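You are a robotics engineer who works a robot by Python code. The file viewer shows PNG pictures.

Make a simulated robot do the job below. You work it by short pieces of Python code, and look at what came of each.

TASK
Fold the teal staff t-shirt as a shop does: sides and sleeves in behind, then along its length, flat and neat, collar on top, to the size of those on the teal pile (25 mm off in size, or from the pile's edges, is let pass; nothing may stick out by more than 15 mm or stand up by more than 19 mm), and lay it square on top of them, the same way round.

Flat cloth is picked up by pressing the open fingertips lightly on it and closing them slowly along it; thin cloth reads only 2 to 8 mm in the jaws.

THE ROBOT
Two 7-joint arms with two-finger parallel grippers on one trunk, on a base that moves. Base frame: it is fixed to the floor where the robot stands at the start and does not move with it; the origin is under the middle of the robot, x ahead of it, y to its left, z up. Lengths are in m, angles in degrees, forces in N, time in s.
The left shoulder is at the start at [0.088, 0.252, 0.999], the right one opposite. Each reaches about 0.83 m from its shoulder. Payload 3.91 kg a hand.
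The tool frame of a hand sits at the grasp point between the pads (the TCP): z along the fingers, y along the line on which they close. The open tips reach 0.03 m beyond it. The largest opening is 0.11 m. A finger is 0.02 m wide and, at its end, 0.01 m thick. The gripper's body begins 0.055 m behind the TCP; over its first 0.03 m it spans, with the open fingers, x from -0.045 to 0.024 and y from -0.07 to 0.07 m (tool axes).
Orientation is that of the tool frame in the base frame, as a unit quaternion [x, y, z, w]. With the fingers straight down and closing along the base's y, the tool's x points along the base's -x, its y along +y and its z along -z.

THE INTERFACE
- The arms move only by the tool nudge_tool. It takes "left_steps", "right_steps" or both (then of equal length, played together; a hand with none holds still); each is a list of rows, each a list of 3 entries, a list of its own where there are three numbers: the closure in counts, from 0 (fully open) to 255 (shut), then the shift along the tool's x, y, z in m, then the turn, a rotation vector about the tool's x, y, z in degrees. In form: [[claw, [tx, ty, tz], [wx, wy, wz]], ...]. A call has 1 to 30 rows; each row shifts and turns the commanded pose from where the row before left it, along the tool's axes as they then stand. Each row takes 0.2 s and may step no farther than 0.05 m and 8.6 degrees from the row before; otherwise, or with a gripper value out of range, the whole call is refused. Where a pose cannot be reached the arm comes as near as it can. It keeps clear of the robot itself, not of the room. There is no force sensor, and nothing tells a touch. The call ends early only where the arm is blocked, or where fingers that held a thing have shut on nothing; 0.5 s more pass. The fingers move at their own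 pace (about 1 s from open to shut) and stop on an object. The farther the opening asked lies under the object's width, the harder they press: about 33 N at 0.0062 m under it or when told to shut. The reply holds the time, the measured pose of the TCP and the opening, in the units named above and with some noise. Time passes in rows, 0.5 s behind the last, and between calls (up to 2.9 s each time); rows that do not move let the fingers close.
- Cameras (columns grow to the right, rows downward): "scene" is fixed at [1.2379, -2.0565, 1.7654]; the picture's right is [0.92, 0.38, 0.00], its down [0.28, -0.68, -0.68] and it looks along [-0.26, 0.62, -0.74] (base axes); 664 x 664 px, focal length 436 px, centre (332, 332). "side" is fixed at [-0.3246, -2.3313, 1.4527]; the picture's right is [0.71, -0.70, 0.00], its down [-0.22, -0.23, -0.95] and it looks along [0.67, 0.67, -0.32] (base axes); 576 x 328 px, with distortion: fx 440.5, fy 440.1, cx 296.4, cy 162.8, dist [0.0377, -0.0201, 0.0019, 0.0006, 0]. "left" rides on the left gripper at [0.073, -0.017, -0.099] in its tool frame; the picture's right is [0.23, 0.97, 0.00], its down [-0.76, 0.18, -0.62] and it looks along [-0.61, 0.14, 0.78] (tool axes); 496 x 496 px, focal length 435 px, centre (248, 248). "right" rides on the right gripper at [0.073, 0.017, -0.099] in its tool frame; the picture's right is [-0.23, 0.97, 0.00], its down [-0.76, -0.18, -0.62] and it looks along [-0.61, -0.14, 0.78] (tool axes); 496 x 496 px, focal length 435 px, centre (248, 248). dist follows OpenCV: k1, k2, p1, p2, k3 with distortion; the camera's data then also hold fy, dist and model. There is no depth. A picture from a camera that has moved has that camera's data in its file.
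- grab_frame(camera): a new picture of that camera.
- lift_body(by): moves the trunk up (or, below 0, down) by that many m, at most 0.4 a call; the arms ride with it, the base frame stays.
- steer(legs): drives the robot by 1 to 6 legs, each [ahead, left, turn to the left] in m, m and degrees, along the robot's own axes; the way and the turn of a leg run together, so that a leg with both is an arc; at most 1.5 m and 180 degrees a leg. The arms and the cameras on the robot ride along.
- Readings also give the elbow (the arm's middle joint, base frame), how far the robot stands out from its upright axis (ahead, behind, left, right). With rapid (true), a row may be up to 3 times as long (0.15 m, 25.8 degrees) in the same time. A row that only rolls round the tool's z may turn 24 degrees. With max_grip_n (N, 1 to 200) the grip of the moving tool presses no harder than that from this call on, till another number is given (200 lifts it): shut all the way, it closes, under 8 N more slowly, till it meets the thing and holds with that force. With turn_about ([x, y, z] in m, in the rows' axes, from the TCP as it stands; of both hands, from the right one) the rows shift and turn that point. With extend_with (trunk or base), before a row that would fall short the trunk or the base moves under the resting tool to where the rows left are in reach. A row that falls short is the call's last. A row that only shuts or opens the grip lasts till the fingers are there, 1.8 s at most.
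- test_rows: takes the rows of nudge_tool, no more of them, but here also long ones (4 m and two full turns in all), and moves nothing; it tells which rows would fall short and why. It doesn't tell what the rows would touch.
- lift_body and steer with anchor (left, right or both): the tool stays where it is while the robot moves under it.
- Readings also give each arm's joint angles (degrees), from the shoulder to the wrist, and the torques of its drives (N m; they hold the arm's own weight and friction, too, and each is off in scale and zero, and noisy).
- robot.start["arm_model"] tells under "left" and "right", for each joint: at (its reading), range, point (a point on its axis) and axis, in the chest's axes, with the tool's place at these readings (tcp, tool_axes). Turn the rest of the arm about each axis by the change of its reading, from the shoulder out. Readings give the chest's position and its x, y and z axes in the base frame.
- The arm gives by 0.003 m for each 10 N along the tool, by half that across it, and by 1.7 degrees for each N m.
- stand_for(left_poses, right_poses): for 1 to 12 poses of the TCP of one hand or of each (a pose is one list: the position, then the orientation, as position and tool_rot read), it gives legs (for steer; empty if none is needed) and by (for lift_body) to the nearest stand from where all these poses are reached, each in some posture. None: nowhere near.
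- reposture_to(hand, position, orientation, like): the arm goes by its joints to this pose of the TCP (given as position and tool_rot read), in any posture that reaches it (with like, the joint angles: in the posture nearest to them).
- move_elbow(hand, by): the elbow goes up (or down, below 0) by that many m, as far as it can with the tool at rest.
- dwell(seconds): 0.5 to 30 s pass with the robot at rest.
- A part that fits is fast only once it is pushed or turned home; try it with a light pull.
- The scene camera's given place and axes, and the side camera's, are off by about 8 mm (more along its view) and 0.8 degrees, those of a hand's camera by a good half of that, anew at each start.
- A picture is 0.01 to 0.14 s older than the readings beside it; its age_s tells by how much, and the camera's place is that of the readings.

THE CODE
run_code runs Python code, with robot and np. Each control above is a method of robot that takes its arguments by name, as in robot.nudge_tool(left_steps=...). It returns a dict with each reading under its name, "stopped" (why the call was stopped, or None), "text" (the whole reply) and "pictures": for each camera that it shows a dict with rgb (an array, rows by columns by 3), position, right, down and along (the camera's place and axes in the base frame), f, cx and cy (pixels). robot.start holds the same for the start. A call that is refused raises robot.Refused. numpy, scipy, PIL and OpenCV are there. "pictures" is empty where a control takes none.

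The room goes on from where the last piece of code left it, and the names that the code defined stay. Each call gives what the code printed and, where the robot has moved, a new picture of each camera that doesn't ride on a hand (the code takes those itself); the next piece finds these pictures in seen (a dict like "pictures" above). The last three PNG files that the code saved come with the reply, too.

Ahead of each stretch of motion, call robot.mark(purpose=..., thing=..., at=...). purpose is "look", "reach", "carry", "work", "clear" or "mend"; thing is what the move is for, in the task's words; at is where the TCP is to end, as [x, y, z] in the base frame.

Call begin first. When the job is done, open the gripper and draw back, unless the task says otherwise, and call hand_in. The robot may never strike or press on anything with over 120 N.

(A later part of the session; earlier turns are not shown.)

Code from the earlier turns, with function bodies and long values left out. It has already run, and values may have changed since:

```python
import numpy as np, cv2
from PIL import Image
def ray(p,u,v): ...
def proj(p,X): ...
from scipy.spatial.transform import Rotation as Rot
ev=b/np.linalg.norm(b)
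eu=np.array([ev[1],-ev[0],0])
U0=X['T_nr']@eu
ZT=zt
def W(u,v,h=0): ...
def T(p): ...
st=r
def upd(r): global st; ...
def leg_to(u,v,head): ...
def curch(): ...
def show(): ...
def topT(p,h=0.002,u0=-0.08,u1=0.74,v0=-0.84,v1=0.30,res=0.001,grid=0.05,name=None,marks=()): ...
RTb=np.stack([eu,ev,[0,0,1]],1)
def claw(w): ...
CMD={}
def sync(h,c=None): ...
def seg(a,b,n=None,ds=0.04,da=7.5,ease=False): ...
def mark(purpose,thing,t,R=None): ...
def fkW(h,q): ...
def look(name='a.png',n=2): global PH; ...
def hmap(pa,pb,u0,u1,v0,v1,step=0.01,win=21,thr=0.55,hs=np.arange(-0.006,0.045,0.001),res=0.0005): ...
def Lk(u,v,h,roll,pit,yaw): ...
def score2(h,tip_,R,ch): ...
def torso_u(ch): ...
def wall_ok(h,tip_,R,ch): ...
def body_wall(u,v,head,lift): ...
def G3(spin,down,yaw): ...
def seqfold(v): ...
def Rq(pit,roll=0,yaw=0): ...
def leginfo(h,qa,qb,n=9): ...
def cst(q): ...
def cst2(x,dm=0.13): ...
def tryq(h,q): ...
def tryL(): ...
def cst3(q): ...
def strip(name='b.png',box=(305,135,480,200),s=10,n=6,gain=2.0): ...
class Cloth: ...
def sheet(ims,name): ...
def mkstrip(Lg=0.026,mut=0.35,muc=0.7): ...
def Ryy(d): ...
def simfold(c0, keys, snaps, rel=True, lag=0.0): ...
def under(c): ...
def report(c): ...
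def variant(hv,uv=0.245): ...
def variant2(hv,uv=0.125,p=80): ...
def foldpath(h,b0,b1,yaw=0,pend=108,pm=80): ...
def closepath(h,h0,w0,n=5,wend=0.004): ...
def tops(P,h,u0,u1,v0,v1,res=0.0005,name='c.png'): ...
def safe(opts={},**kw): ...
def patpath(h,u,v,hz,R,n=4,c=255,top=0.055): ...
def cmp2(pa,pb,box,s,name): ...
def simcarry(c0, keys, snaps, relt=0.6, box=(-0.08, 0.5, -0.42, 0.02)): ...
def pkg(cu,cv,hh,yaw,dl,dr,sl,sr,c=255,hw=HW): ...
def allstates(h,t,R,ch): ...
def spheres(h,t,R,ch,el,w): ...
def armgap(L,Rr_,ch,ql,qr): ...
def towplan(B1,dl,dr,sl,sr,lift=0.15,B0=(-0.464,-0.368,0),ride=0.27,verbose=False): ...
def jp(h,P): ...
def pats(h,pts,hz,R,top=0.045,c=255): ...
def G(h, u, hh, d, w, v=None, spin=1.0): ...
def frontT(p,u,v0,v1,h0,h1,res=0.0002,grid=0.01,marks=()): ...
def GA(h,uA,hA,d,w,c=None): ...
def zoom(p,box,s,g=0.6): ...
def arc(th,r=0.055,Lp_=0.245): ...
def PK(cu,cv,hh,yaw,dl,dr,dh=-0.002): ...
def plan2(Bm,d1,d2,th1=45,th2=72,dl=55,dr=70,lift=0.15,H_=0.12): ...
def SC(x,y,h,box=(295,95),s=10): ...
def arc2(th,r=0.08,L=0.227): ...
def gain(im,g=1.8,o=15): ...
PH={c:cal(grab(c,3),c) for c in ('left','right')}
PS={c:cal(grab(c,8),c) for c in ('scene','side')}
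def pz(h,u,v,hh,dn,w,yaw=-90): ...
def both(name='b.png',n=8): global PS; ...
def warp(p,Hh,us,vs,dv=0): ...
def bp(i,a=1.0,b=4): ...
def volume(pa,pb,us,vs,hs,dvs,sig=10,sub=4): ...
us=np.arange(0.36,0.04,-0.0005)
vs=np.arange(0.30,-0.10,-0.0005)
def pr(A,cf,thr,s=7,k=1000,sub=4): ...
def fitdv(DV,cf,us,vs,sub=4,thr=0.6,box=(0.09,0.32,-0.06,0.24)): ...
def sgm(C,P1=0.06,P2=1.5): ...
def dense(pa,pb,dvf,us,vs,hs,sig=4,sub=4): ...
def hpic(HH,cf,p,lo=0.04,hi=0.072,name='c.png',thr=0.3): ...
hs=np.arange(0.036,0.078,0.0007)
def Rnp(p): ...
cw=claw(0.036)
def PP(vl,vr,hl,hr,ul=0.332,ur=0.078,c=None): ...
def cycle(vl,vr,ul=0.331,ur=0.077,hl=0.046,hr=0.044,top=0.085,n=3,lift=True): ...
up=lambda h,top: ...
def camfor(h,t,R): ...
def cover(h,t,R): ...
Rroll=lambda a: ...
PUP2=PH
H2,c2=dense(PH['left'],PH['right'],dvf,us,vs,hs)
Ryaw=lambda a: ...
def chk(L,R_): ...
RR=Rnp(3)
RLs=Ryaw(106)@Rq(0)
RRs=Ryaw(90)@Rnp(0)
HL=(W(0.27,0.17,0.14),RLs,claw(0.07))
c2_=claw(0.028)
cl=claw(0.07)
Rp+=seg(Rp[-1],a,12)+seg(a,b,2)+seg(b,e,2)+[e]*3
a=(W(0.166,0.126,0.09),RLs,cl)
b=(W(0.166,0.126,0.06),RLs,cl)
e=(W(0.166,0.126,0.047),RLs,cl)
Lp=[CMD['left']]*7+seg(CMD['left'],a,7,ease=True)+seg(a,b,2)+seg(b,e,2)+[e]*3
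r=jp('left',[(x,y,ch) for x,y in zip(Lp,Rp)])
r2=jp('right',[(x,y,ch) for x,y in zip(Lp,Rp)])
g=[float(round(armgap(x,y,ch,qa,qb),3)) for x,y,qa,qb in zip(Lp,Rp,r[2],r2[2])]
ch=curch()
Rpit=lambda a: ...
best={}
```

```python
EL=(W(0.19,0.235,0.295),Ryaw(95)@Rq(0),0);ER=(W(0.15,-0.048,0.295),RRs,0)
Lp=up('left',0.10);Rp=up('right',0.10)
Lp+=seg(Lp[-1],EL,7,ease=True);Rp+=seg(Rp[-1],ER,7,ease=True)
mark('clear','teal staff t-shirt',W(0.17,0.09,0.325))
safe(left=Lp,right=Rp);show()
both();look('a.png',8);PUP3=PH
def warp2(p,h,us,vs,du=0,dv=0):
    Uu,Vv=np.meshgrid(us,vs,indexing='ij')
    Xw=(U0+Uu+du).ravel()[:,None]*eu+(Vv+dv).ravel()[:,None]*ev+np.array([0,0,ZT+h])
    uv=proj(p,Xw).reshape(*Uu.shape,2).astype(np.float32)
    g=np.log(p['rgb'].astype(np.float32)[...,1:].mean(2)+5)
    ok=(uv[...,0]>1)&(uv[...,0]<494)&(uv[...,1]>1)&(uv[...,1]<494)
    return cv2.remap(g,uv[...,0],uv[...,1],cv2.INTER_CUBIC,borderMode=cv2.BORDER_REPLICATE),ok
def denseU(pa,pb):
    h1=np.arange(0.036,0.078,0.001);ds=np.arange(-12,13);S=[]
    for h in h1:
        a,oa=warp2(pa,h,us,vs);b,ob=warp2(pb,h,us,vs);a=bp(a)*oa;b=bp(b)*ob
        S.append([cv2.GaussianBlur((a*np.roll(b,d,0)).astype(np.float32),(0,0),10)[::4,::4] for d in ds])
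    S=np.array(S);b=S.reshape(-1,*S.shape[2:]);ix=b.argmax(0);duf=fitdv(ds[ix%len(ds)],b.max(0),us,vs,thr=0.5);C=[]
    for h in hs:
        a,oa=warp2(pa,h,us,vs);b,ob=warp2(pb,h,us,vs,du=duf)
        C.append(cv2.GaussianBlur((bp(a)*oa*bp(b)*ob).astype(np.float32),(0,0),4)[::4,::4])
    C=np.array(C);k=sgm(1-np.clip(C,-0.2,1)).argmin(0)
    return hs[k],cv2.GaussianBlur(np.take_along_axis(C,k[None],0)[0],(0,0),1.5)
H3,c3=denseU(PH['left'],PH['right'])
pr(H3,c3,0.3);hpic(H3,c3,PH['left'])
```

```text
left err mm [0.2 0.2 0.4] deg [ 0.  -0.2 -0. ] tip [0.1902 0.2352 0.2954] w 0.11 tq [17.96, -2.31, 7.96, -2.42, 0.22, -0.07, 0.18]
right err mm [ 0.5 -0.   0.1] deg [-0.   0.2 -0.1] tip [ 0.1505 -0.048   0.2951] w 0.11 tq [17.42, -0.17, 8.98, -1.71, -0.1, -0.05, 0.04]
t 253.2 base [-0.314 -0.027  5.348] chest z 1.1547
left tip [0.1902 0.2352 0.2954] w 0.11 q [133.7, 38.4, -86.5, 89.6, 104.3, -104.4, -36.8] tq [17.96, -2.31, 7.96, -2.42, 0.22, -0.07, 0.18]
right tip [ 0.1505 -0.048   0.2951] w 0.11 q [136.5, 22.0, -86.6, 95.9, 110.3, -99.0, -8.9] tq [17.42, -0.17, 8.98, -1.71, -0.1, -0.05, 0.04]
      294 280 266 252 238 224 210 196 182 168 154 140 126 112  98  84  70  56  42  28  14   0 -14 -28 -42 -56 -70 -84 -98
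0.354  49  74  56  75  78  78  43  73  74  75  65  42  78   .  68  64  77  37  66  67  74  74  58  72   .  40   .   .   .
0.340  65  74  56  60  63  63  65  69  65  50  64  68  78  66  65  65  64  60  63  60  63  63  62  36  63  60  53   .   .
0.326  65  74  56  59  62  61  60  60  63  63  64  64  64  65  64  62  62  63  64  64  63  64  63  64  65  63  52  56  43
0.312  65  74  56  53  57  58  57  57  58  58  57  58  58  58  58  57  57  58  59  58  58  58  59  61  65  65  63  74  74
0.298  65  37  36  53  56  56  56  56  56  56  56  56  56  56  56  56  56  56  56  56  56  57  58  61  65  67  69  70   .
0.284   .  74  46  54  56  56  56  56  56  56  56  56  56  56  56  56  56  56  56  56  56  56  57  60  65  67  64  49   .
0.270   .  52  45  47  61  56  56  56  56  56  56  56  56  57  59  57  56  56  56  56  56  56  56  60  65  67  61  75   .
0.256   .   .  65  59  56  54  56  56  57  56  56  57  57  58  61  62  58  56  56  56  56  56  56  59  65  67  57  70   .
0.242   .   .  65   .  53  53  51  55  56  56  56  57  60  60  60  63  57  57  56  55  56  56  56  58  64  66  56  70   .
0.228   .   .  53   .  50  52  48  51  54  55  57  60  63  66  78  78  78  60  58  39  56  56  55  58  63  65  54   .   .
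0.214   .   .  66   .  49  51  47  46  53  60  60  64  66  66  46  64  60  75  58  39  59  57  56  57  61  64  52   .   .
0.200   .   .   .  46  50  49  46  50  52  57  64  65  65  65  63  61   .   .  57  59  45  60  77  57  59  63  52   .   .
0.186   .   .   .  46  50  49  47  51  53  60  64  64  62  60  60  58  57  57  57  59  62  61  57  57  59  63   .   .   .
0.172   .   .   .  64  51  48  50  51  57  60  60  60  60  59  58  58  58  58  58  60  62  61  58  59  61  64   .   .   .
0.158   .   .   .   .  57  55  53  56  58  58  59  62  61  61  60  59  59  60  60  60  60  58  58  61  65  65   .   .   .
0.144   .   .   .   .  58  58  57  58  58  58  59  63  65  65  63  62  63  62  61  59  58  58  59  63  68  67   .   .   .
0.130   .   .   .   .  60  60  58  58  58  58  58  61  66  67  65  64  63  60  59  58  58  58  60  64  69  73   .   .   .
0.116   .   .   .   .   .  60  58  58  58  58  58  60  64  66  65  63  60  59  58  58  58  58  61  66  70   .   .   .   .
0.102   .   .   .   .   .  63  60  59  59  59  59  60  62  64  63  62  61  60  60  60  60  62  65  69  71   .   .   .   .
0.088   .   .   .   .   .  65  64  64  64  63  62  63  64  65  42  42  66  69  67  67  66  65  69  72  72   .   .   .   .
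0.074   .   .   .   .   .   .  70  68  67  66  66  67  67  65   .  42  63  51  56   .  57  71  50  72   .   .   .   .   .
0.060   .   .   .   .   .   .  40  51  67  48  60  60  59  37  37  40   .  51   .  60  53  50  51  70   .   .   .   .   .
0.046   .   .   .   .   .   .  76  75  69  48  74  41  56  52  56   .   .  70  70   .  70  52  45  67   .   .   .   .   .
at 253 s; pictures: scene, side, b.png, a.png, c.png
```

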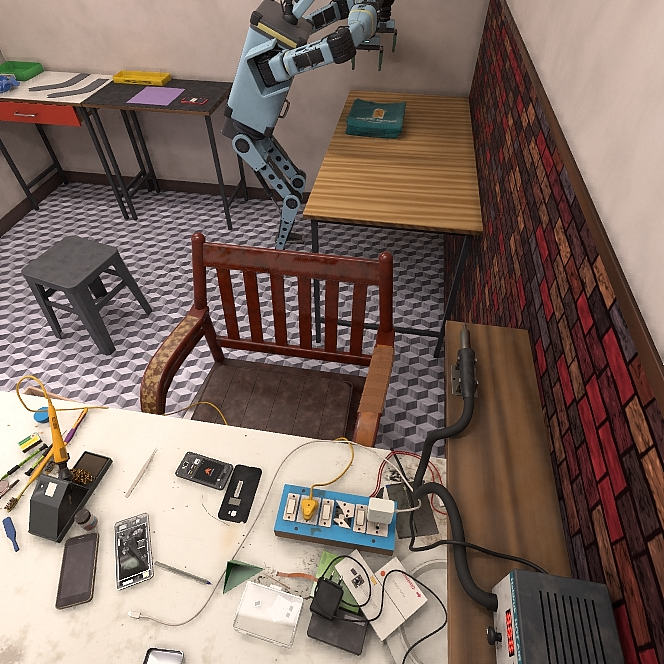

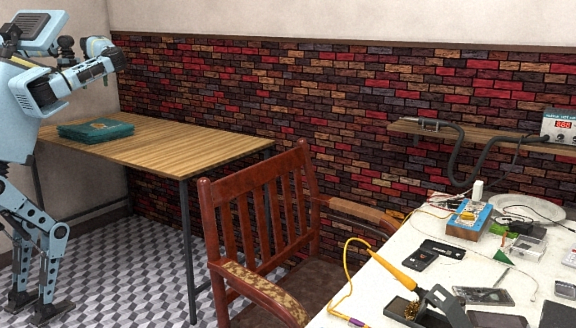

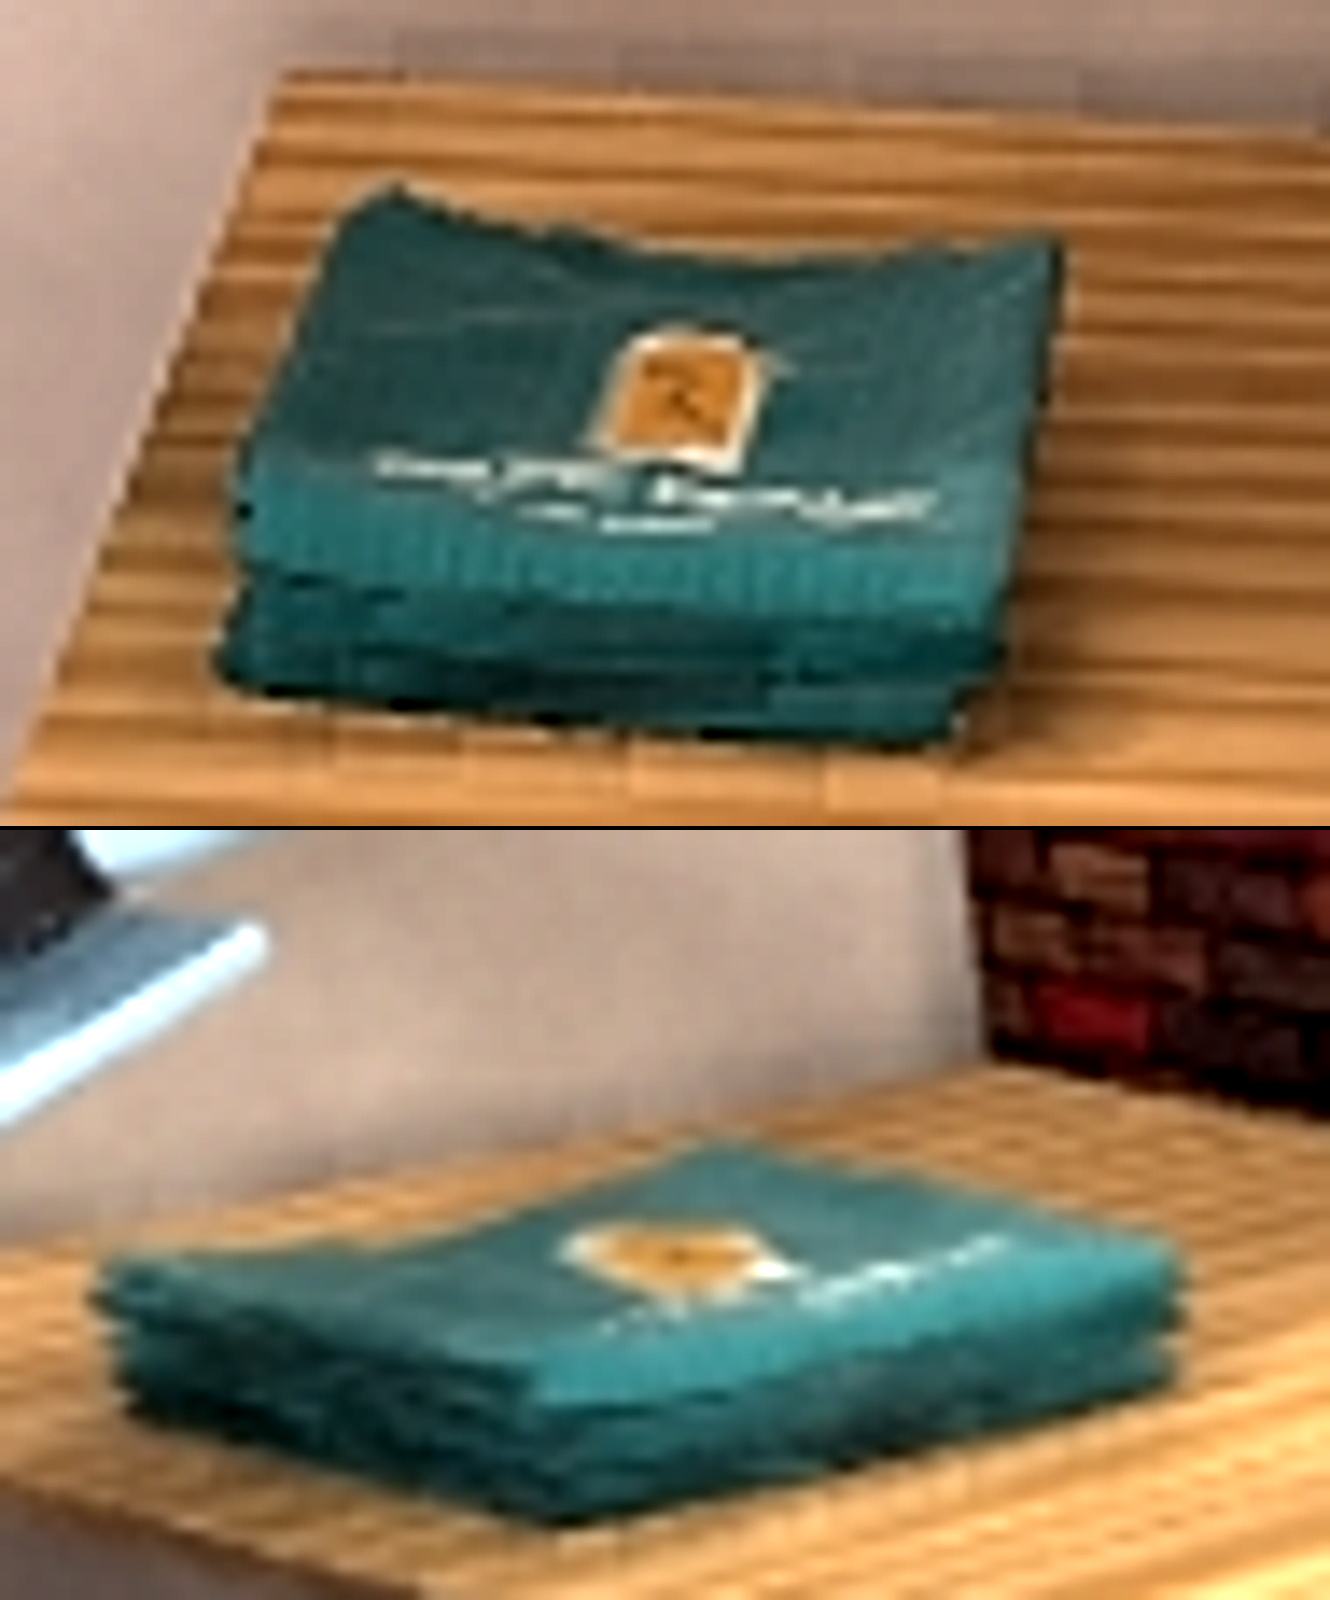

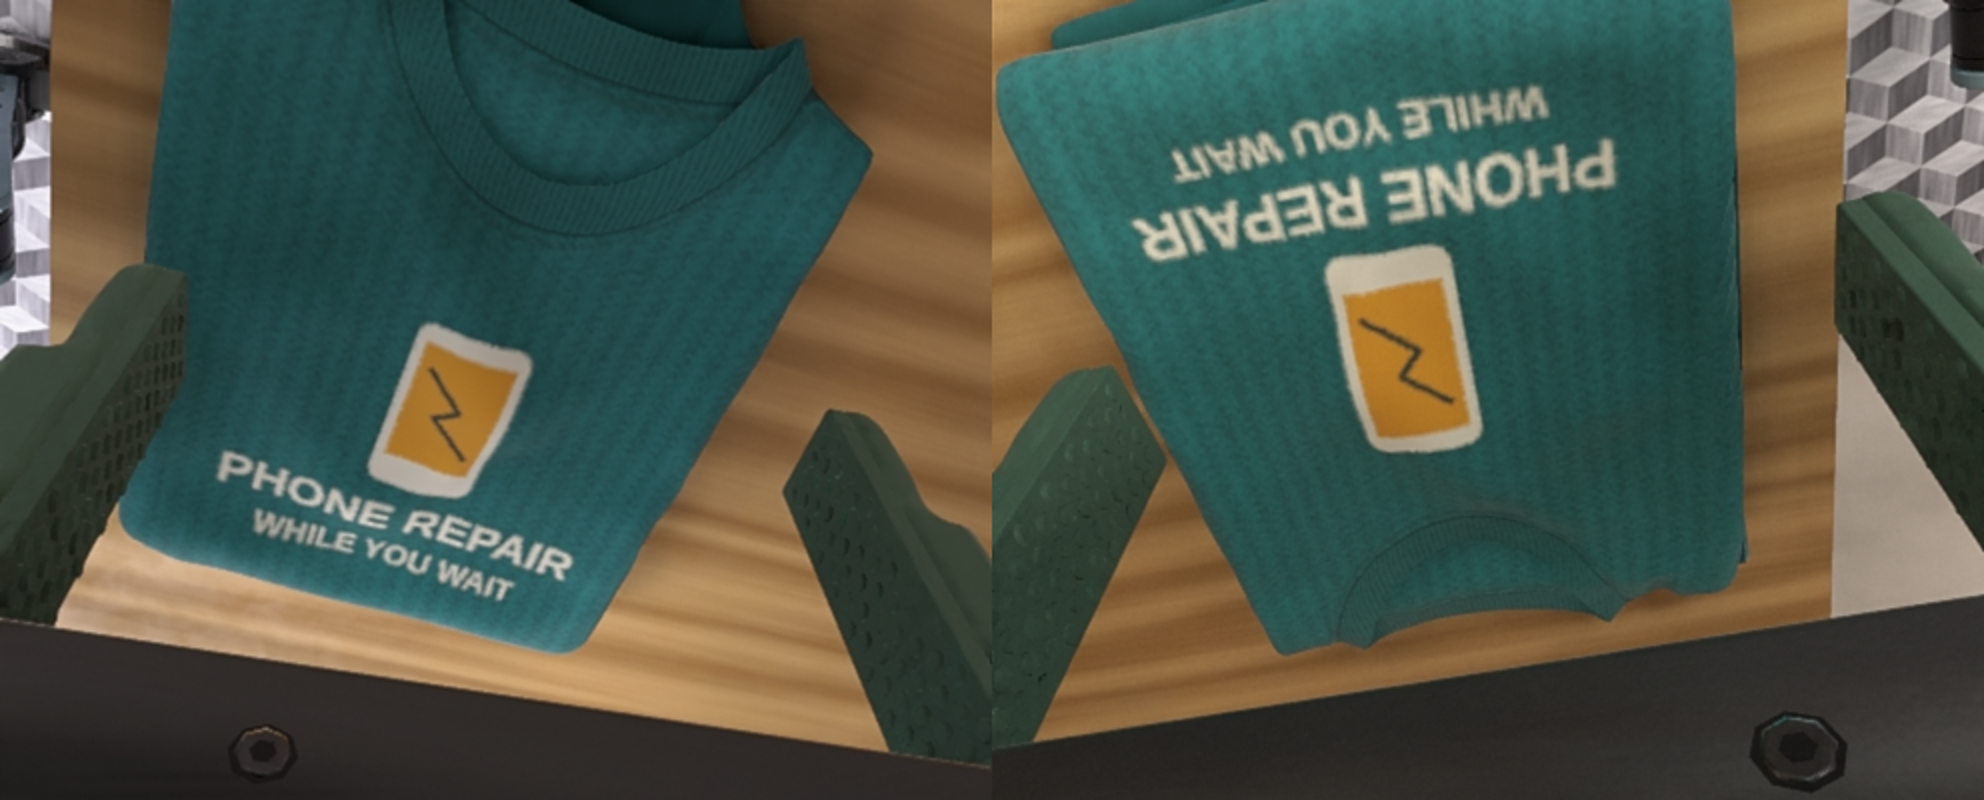

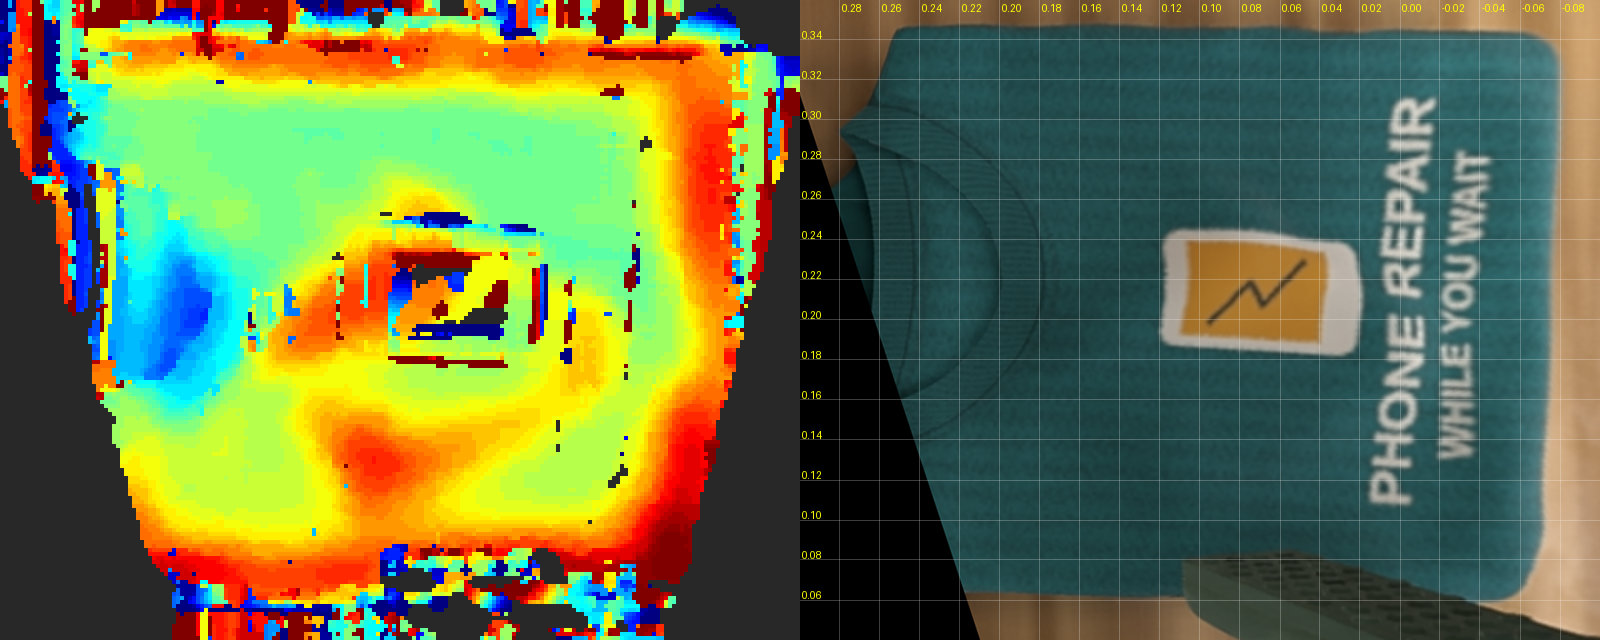

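```python
from scipy.ndimage import median_filter
Uu,Vv=np.meshgrid(us[::4],vs[::4],indexing='ij')
m=(c2>0.5)&(c3>0.5)&(Uu>0.09)&(Uu<0.33)&(Vv>-0.055)&(Vv<0.24)
A_=np.stack([np.ones(m.sum()),Uu[m],Vv[m]],1);y=(H3-H2)[m];w=np.ones(len(y))
for i in range(20):
    c=np.linalg.lstsq(A_*w[:,None],y*w,rcond=None)[0];e=y-A_@c;w=1/np.sqrt(1+(e/0.0007)**4)
print(c)
H3c=median_filter(H3-(c[0]+c[1]*Uu+c[2]*Vv),5)
pr(H3c,c3,0.4)
inn=(Uu>0.072)&(Uu<0.336)&(Vv>-0.06)&(Vv<0.25)
for nm,Hh,cc in (('before',median_filter(H2,5),c2),('after',H3c,c3)):
    k=inn&(cc>0.5);print(nm,np.percentile(Hh[k],[10,25,50,90,95,99,99.7]).round(4))
```

```text
[ 0.00858465 -0.00252159 -0.01865773]
      294 280 266 252 238 224 210 196 182 168 154 140 126 112  98  84  70  56  42  28  14   0 -14 -28 -42 -56 -70 -84 -98
0.354  46  71  53  72  75  74  40  68  69  70  61  42  46   .   .  51   .  49  59  53  67  66  66   .   .  33   .   .   .
0.340  62  71  53  57  59  60  61  65  60  60  59  64  68  60  60  58  58  56  56  57  56  58  54  54  54  50   .   .   .
0.326  63  71  53  55  59  58  57  56  59  58  59  59  59  60  58  56  56  57  57  57  56  56  55  56  56  55  49  46  33
0.312  62  71  49  49  54  54  53  53  53  53  52  53  52  52  52  51  51  51  52  51  51  51  51  53  56  56  49  47  65
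0.298  62  43   .  50  52  53  52  51  51  51  51  50  50  50  50  49  49  49  49  48  49  49  50  53  56  58   .  47   .
0.284   .  72  42  51  52  53  52  51  51  51  51  50  50  50  50  49  49  49  49  48  48  48  49  51  57  58  48  48   .
0.270   .  51  42  56   .  53  52  52  51  51  51  51  50  52  53  51  49  49  48  48  48  48  48  51   .  59   .  62   .
0.256   .   .  49   .  51  50  52  52  52  51  51  52  51  53  55  55  52  49  48  48   .  48   .  51   .  58  48  61   .
0.242   .   .  62   .  49  50  48  51  52  51  51  52  54  55  54  55  51  50  48  48  48  48  47  50  55  57  46   .   .
0.228   .   .  50   .  46  48  44  47  50  50  52  54  58  60   .   .   .  53  51  48  48  48  47  49  54  56  47   .   .
0.214   .   .  64   .  46  47  43  45  48  51  55  59  60  60  40  58  53  67  51  52  51  49  47  48  52  55  53   .   .
0.200   .   .   .  45  46  45  42  46  47  51  59  60  60  59  57   .   .   .  49  52  53  52  49  48  50  54   .   .   .
0.186   .   .   .  44  46  45  44  46  48  56  58  58  56  55  54  52  51  50  50  51  53  53  49  48  50  53   .   .   .
0.172   .   .   .  61  47  44  46  47  52  54  54  54  54  53  52  51  51  51   .  52  54  53   .  50   .  54   .   .   .
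0.158   .   .   .   .  53  51  49  52  53  53  54  56  55  55  53  53  53  53  53  53  53  50  50  52  56  56   .   .   .
0.144   .   .   .   .  54  54  53  54  54  53  54  57  59  59  56  55  56  55  54  51  50  49  51  55  59   .   .   .   .
0.130   .   .   .   .  56  56  54  54  54  53  53  55  60  61  59  57  56  53  52  50  50  49  51  55  60   .   .   .   .
0.116   .   .   .   .   .  56  54  54  54  53  53  54  58  60  58  56  54  52  51  50  50  50  53  57  60   .   .   .   .
0.102   .   .   .   .   .  58  56  55  54  54  54  54  57  57  56  55  54  53  53  53   .  54  56  61  62   .   .   .   .
0.088   .   .   .   .   .  61  60  59  58  57  56  57  58  58  57  58  59  58  58   .  57  56  60  63  63   .   .   .   .
0.074   .   .   .   .   .   .  65  63  62  61  61  61  61   .   .   .   .   .   .   .  53   .  41  63   .   .   .   .   .
0.060   .   .   .   .   .   .  36  45  62  45  55  55   .  37  33  33   .  45   .  53  45  42  43  61   .   .   .   .   .
0.046   .   .   .   .   .   .  71  62  64  44  68  35  50  46   .   .   .   .   .   .   .   .   .   .   .   .   .   .   .
before [0.0479 0.05   0.0528 0.0605 0.0626 0.0647 0.0703]
after [0.0482 0.0503 0.0527 0.0589 0.0601 0.0634 0.0664]
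at 253 s; pictures: none, as the robot has not moved
```

```python
print({k:v for k,v in st.items() if 'stand' in k.lower() or 'out' in k.lower() or 'reach' in k.lower()})
print([k for k in st if k not in ('text','pictures')])
tops(PUP2,0.05,0.02,0.40,-0.12,0.32,0.0005,'a.png')
tops(PUP3,0.052,0.02,0.40,-0.12,0.32,0.0005,'b.png')
topT(PS['scene'],-0.802,-1.2,0.2,-0.9,0.6,0.002,0.1,'c.png')
```

```text
{"left joints allow a turn about the tool's z of": [130.0, -210.0], "right joints allow a turn about the tool's z of": [200.0, -160.0], 'stands out': [0.6, 0.29, 0.5, 0.41]}
['stopped', 'time_s', 'left_position', 'left_tool_rot', 'left_grip_width', 'left_joint angles', 'left_joint torques', 'left_elbow', 'right_position', 'right_tool_rot', 'right_grip_width', 'right_joint angles', 'right_joint torques', 'right_elbow', "left joints allow a turn about the tool's z of", "right joints allow a turn about the tool's z of", 'trunk travel left (down, up)', 'robot x, y, heading', 'stands out', 'chest position', 'chest axes']
at 253 s; pictures: a.png, b.png, c.png
```

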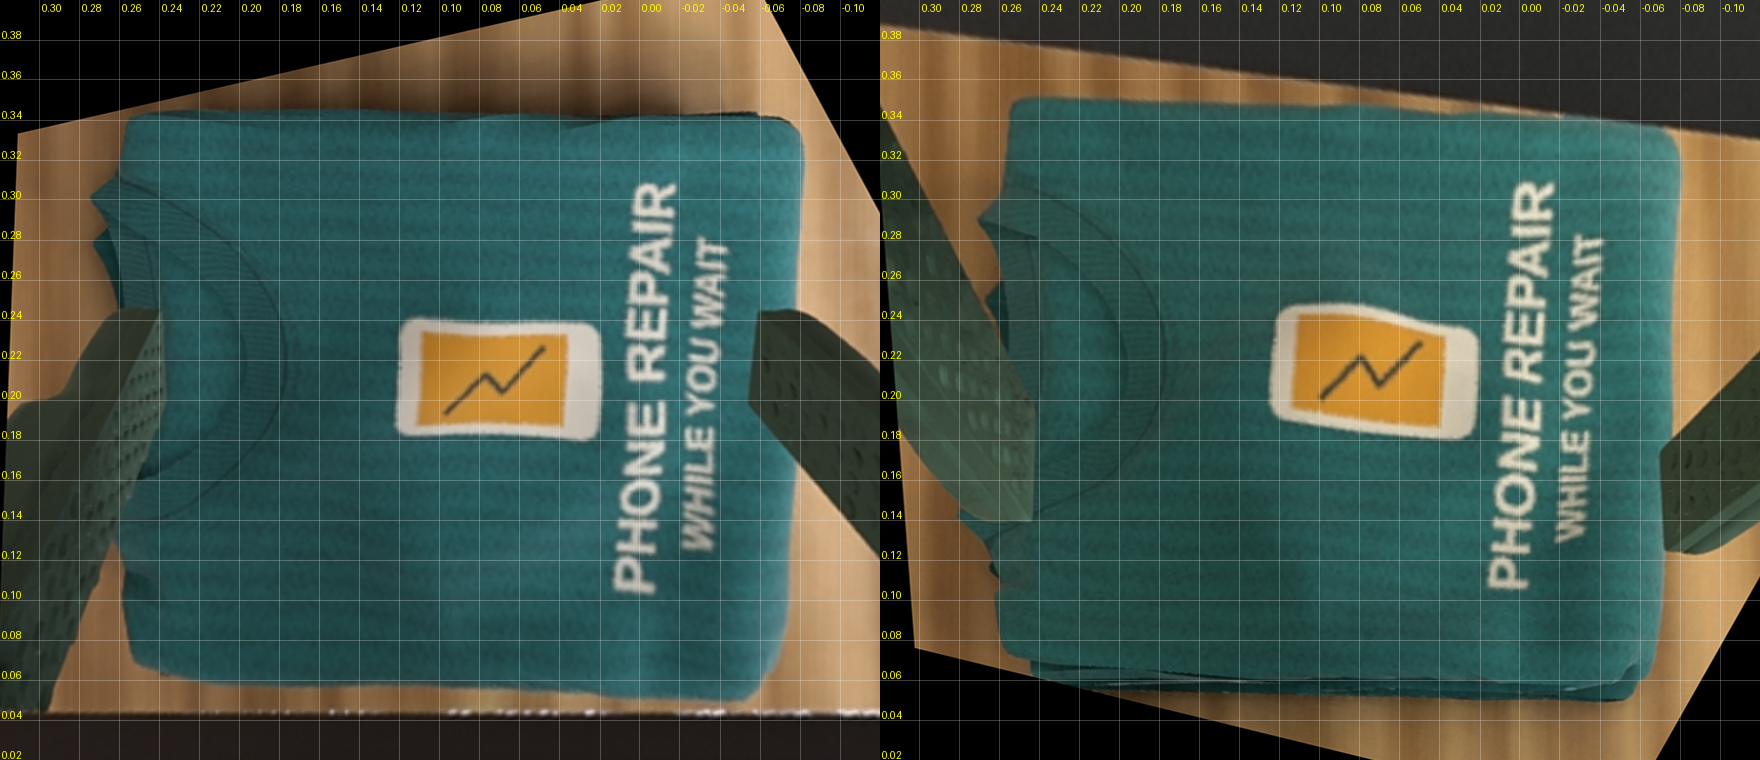

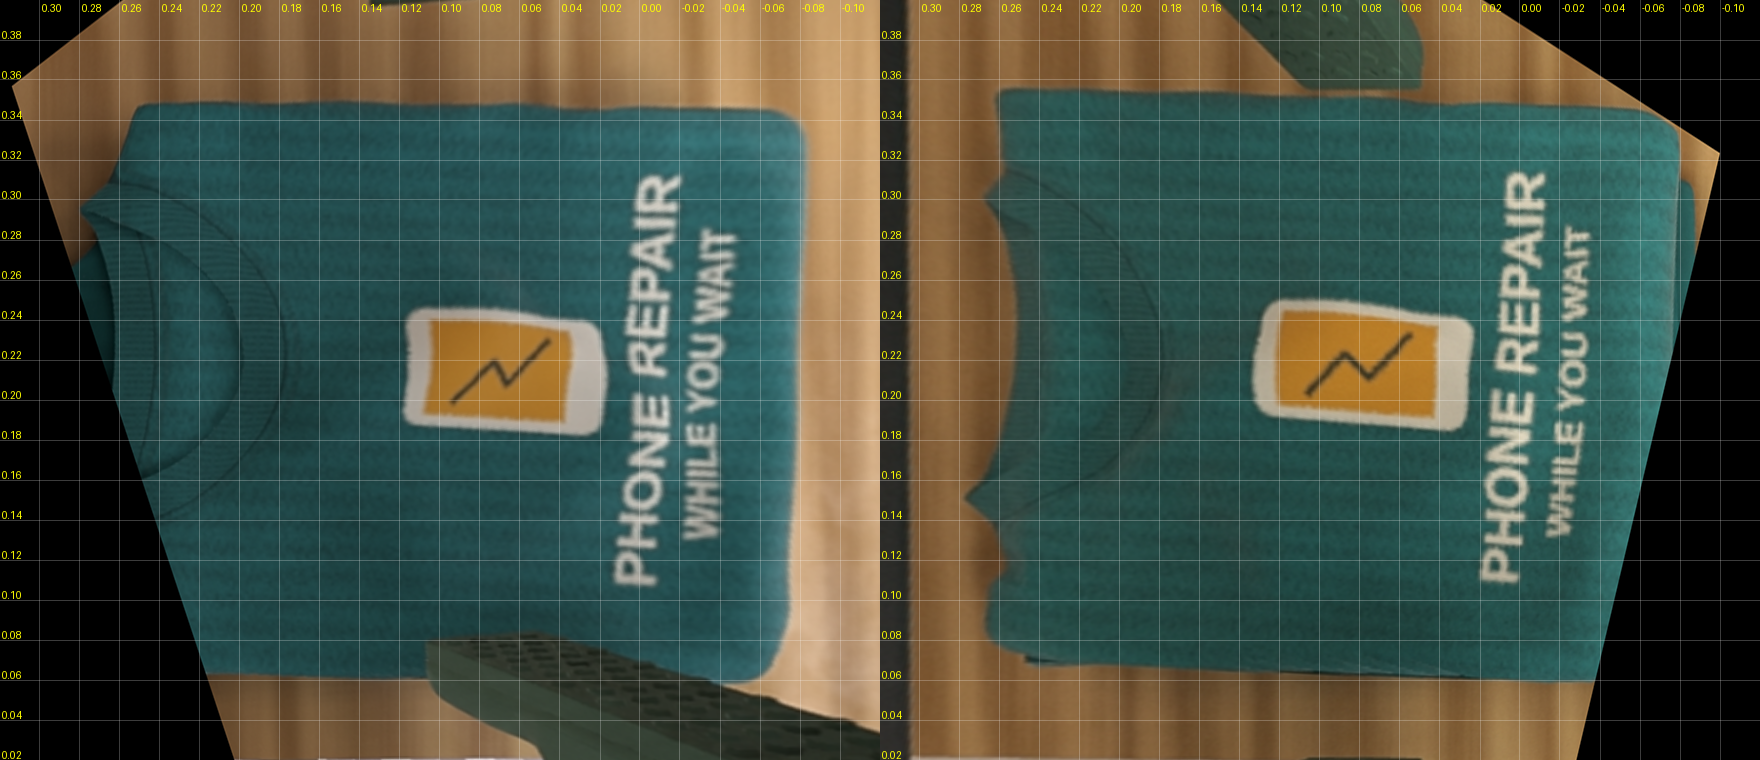

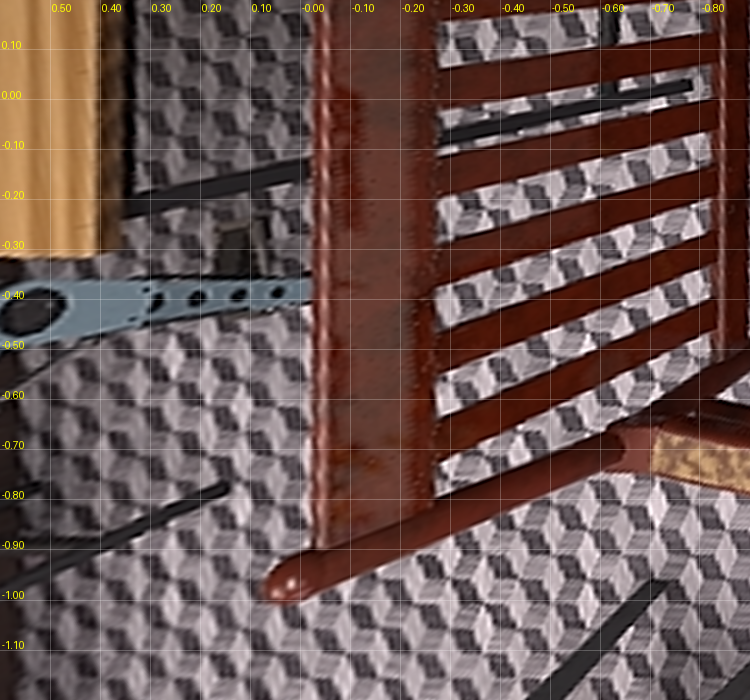

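```python
mark('clear','teal staff t-shirt',W(0.04,-0.05,0.325))
r=upd(robot.steer(legs=[leg_to(-0.44,-0.17,5.3)]))
sync('left');sync('right');show()
both();look('a.png',6)
```

```text
t 255.4 base [-0.442 -0.172  5.348] chest z 1.1549
left tip [0.0609 0.0894 0.2954] w 0.11 q [133.7, 38.4, -86.4, 89.6, 104.3, -104.4, -36.7] tq [18.15, -2.07, 7.98, -2.5, 0.3, -0.05, 0.14]
right tip [ 0.0209 -0.1936  0.2953] w 0.11 q [136.5, 22.0, -86.6, 95.9, 110.3, -99.0, -8.9] tq [16.86, 0.18, 8.62, -1.45, -0.09, 0.03, 0.06]
at 255 s; pictures: scene, side, b.png, a.png
```

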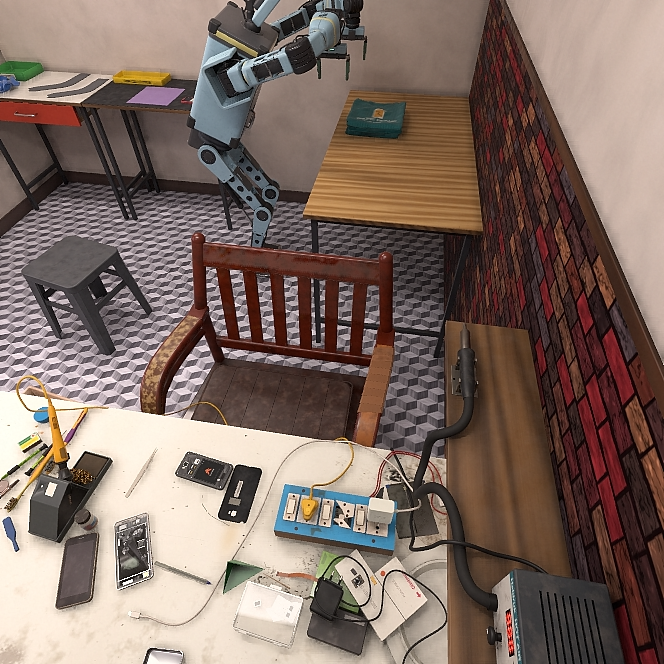

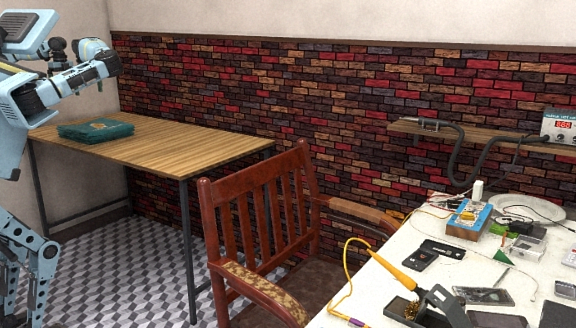

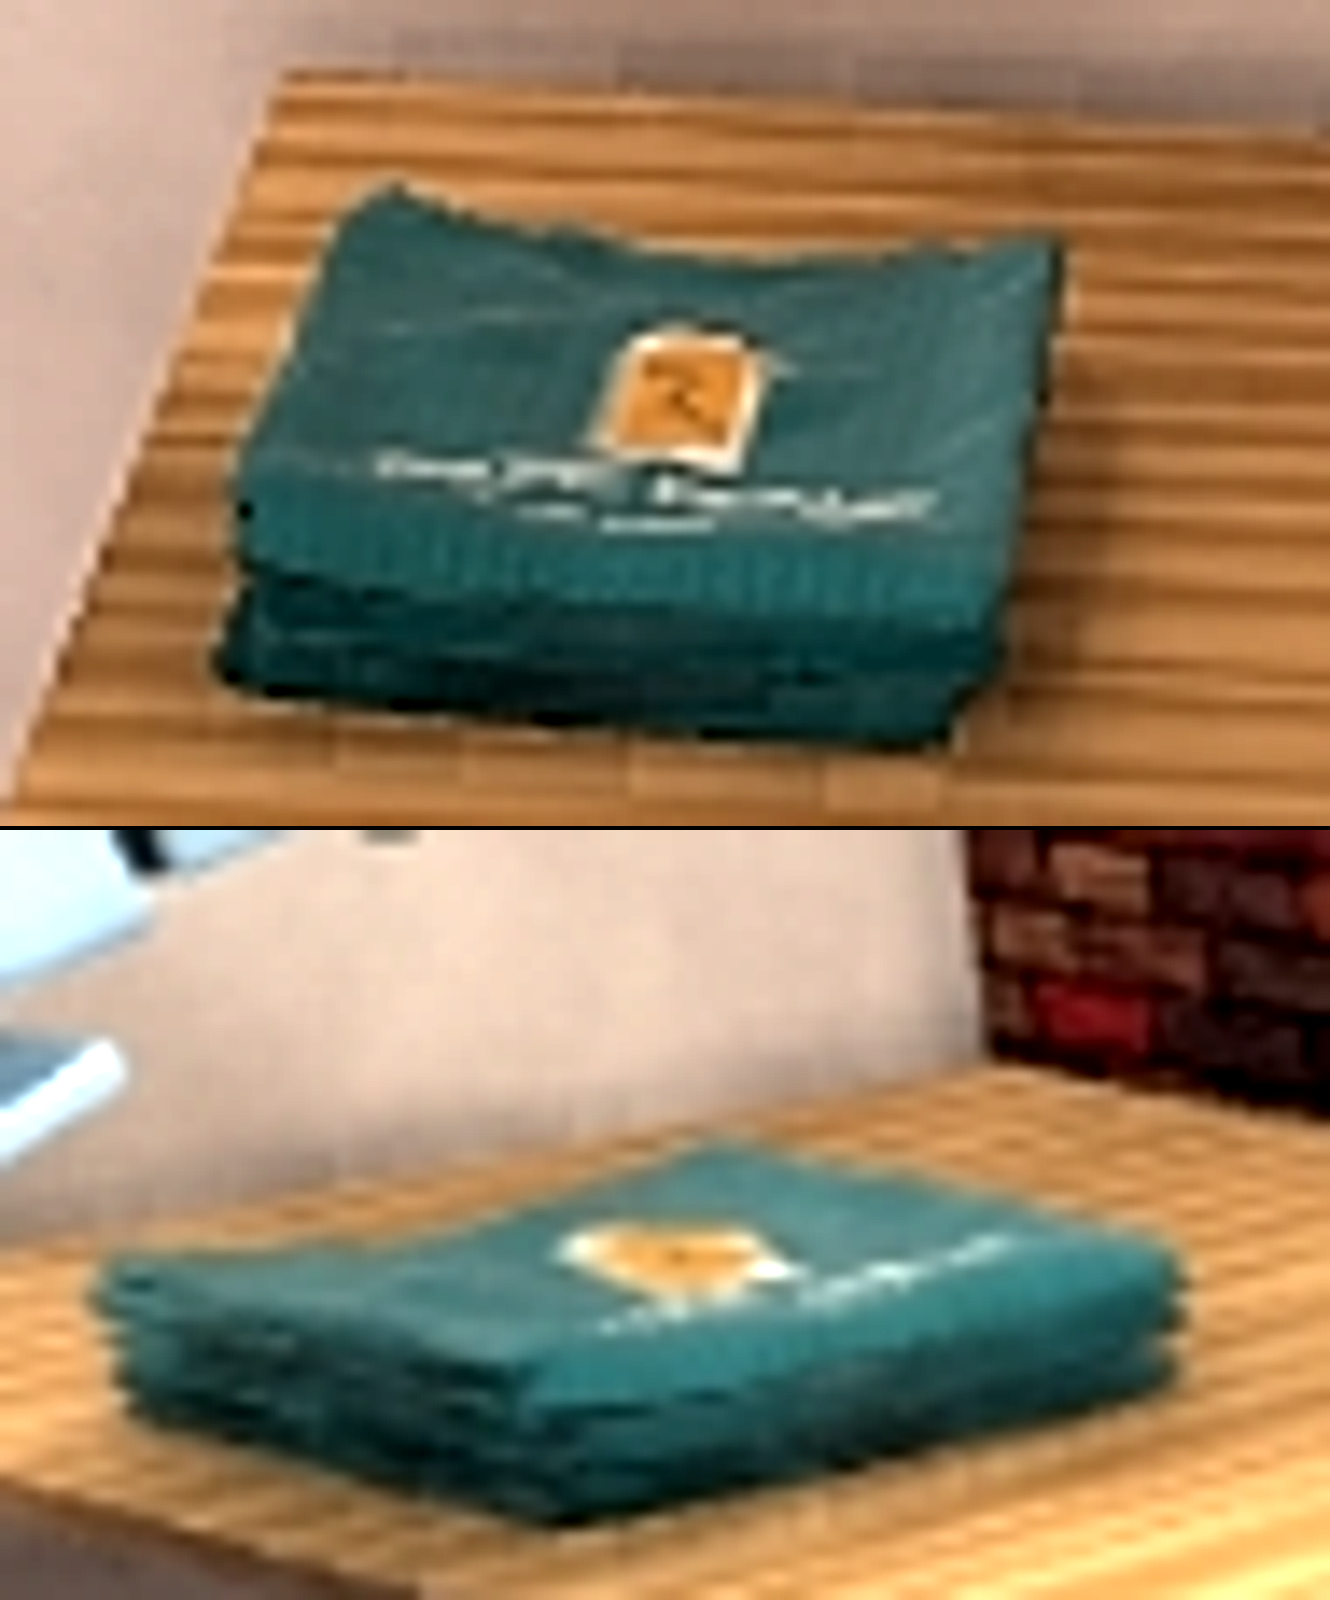

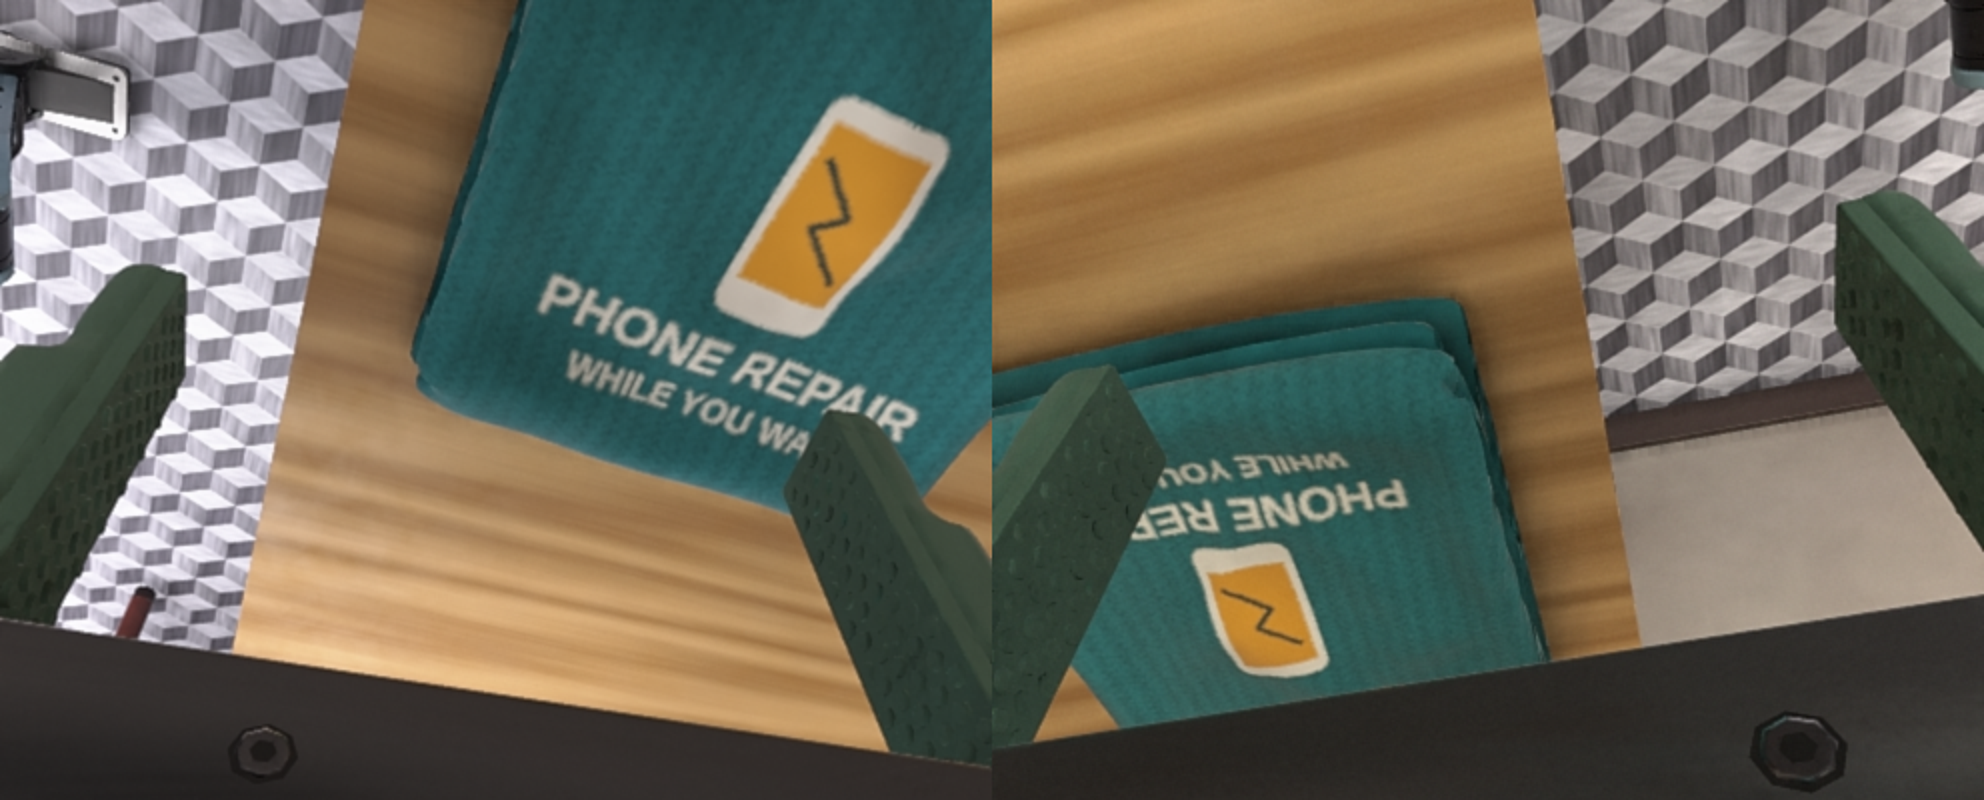

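```python
for nm,(x,y) in {'near':(395,186),'far':(1050,236),'neck near':(565,228),'neck far':(925,246)}.items():
    o,d=ray(PS['scene'],330+x/14-0.5,85+y/14-0.5);a=T(o);b=T(o+d)
    print(nm,[(v,(a+(b-a)*(v-a[1])/(b[1]-a[1]))[[0,2]].round(3).tolist()) for v in (0.24,0.25,0.258,0.277)])
s0=robot.start['pictures']['scene']['rgb'];s1=PS['scene']['rgb']
Image.fromarray(np.hstack([s0,s1,np.clip(np.abs(cv2.GaussianBlur(s0,(0,0),1).astype(int)-cv2.GaussianBlur(s1,(0,0),1))*4,0,255).astype(np.uint8)])).save('c.png')
```

```text
near [(0.24, [0.082, 0.068]), (0.25, [0.081, 0.065]), (0.258, [0.08, 0.062]), (0.277, [0.078, 0.055])]
far [(0.24, [0.335, 0.064]), (0.25, [0.335, 0.061]), (0.258, [0.335, 0.058]), (0.277, [0.335, 0.051])]
neck near [(0.24, [0.149, 0.057]), (0.25, [0.148, 0.053]), (0.258, [0.147, 0.05]), (0.277, [0.146, 0.043])]
neck far [(0.24, [0.288, 0.058]), (0.25, [0.288, 0.054]), (0.258, [0.287, 0.051]), (0.277, [0.287, 0.045])]
at 255 s; pictures: c.png
```

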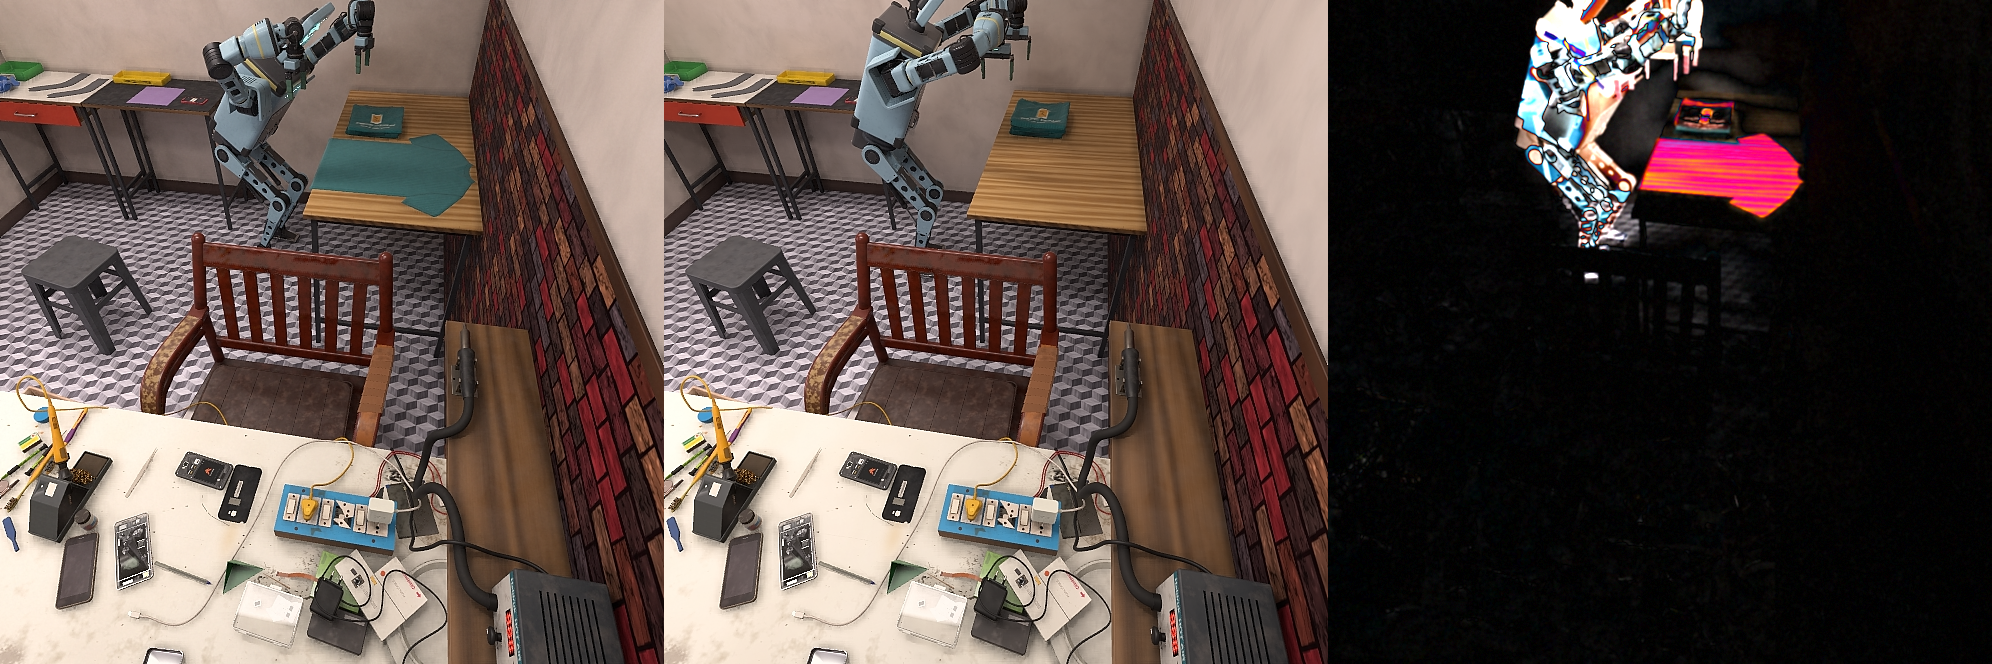

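Request:
hand_in()

```text
Handed in.
```

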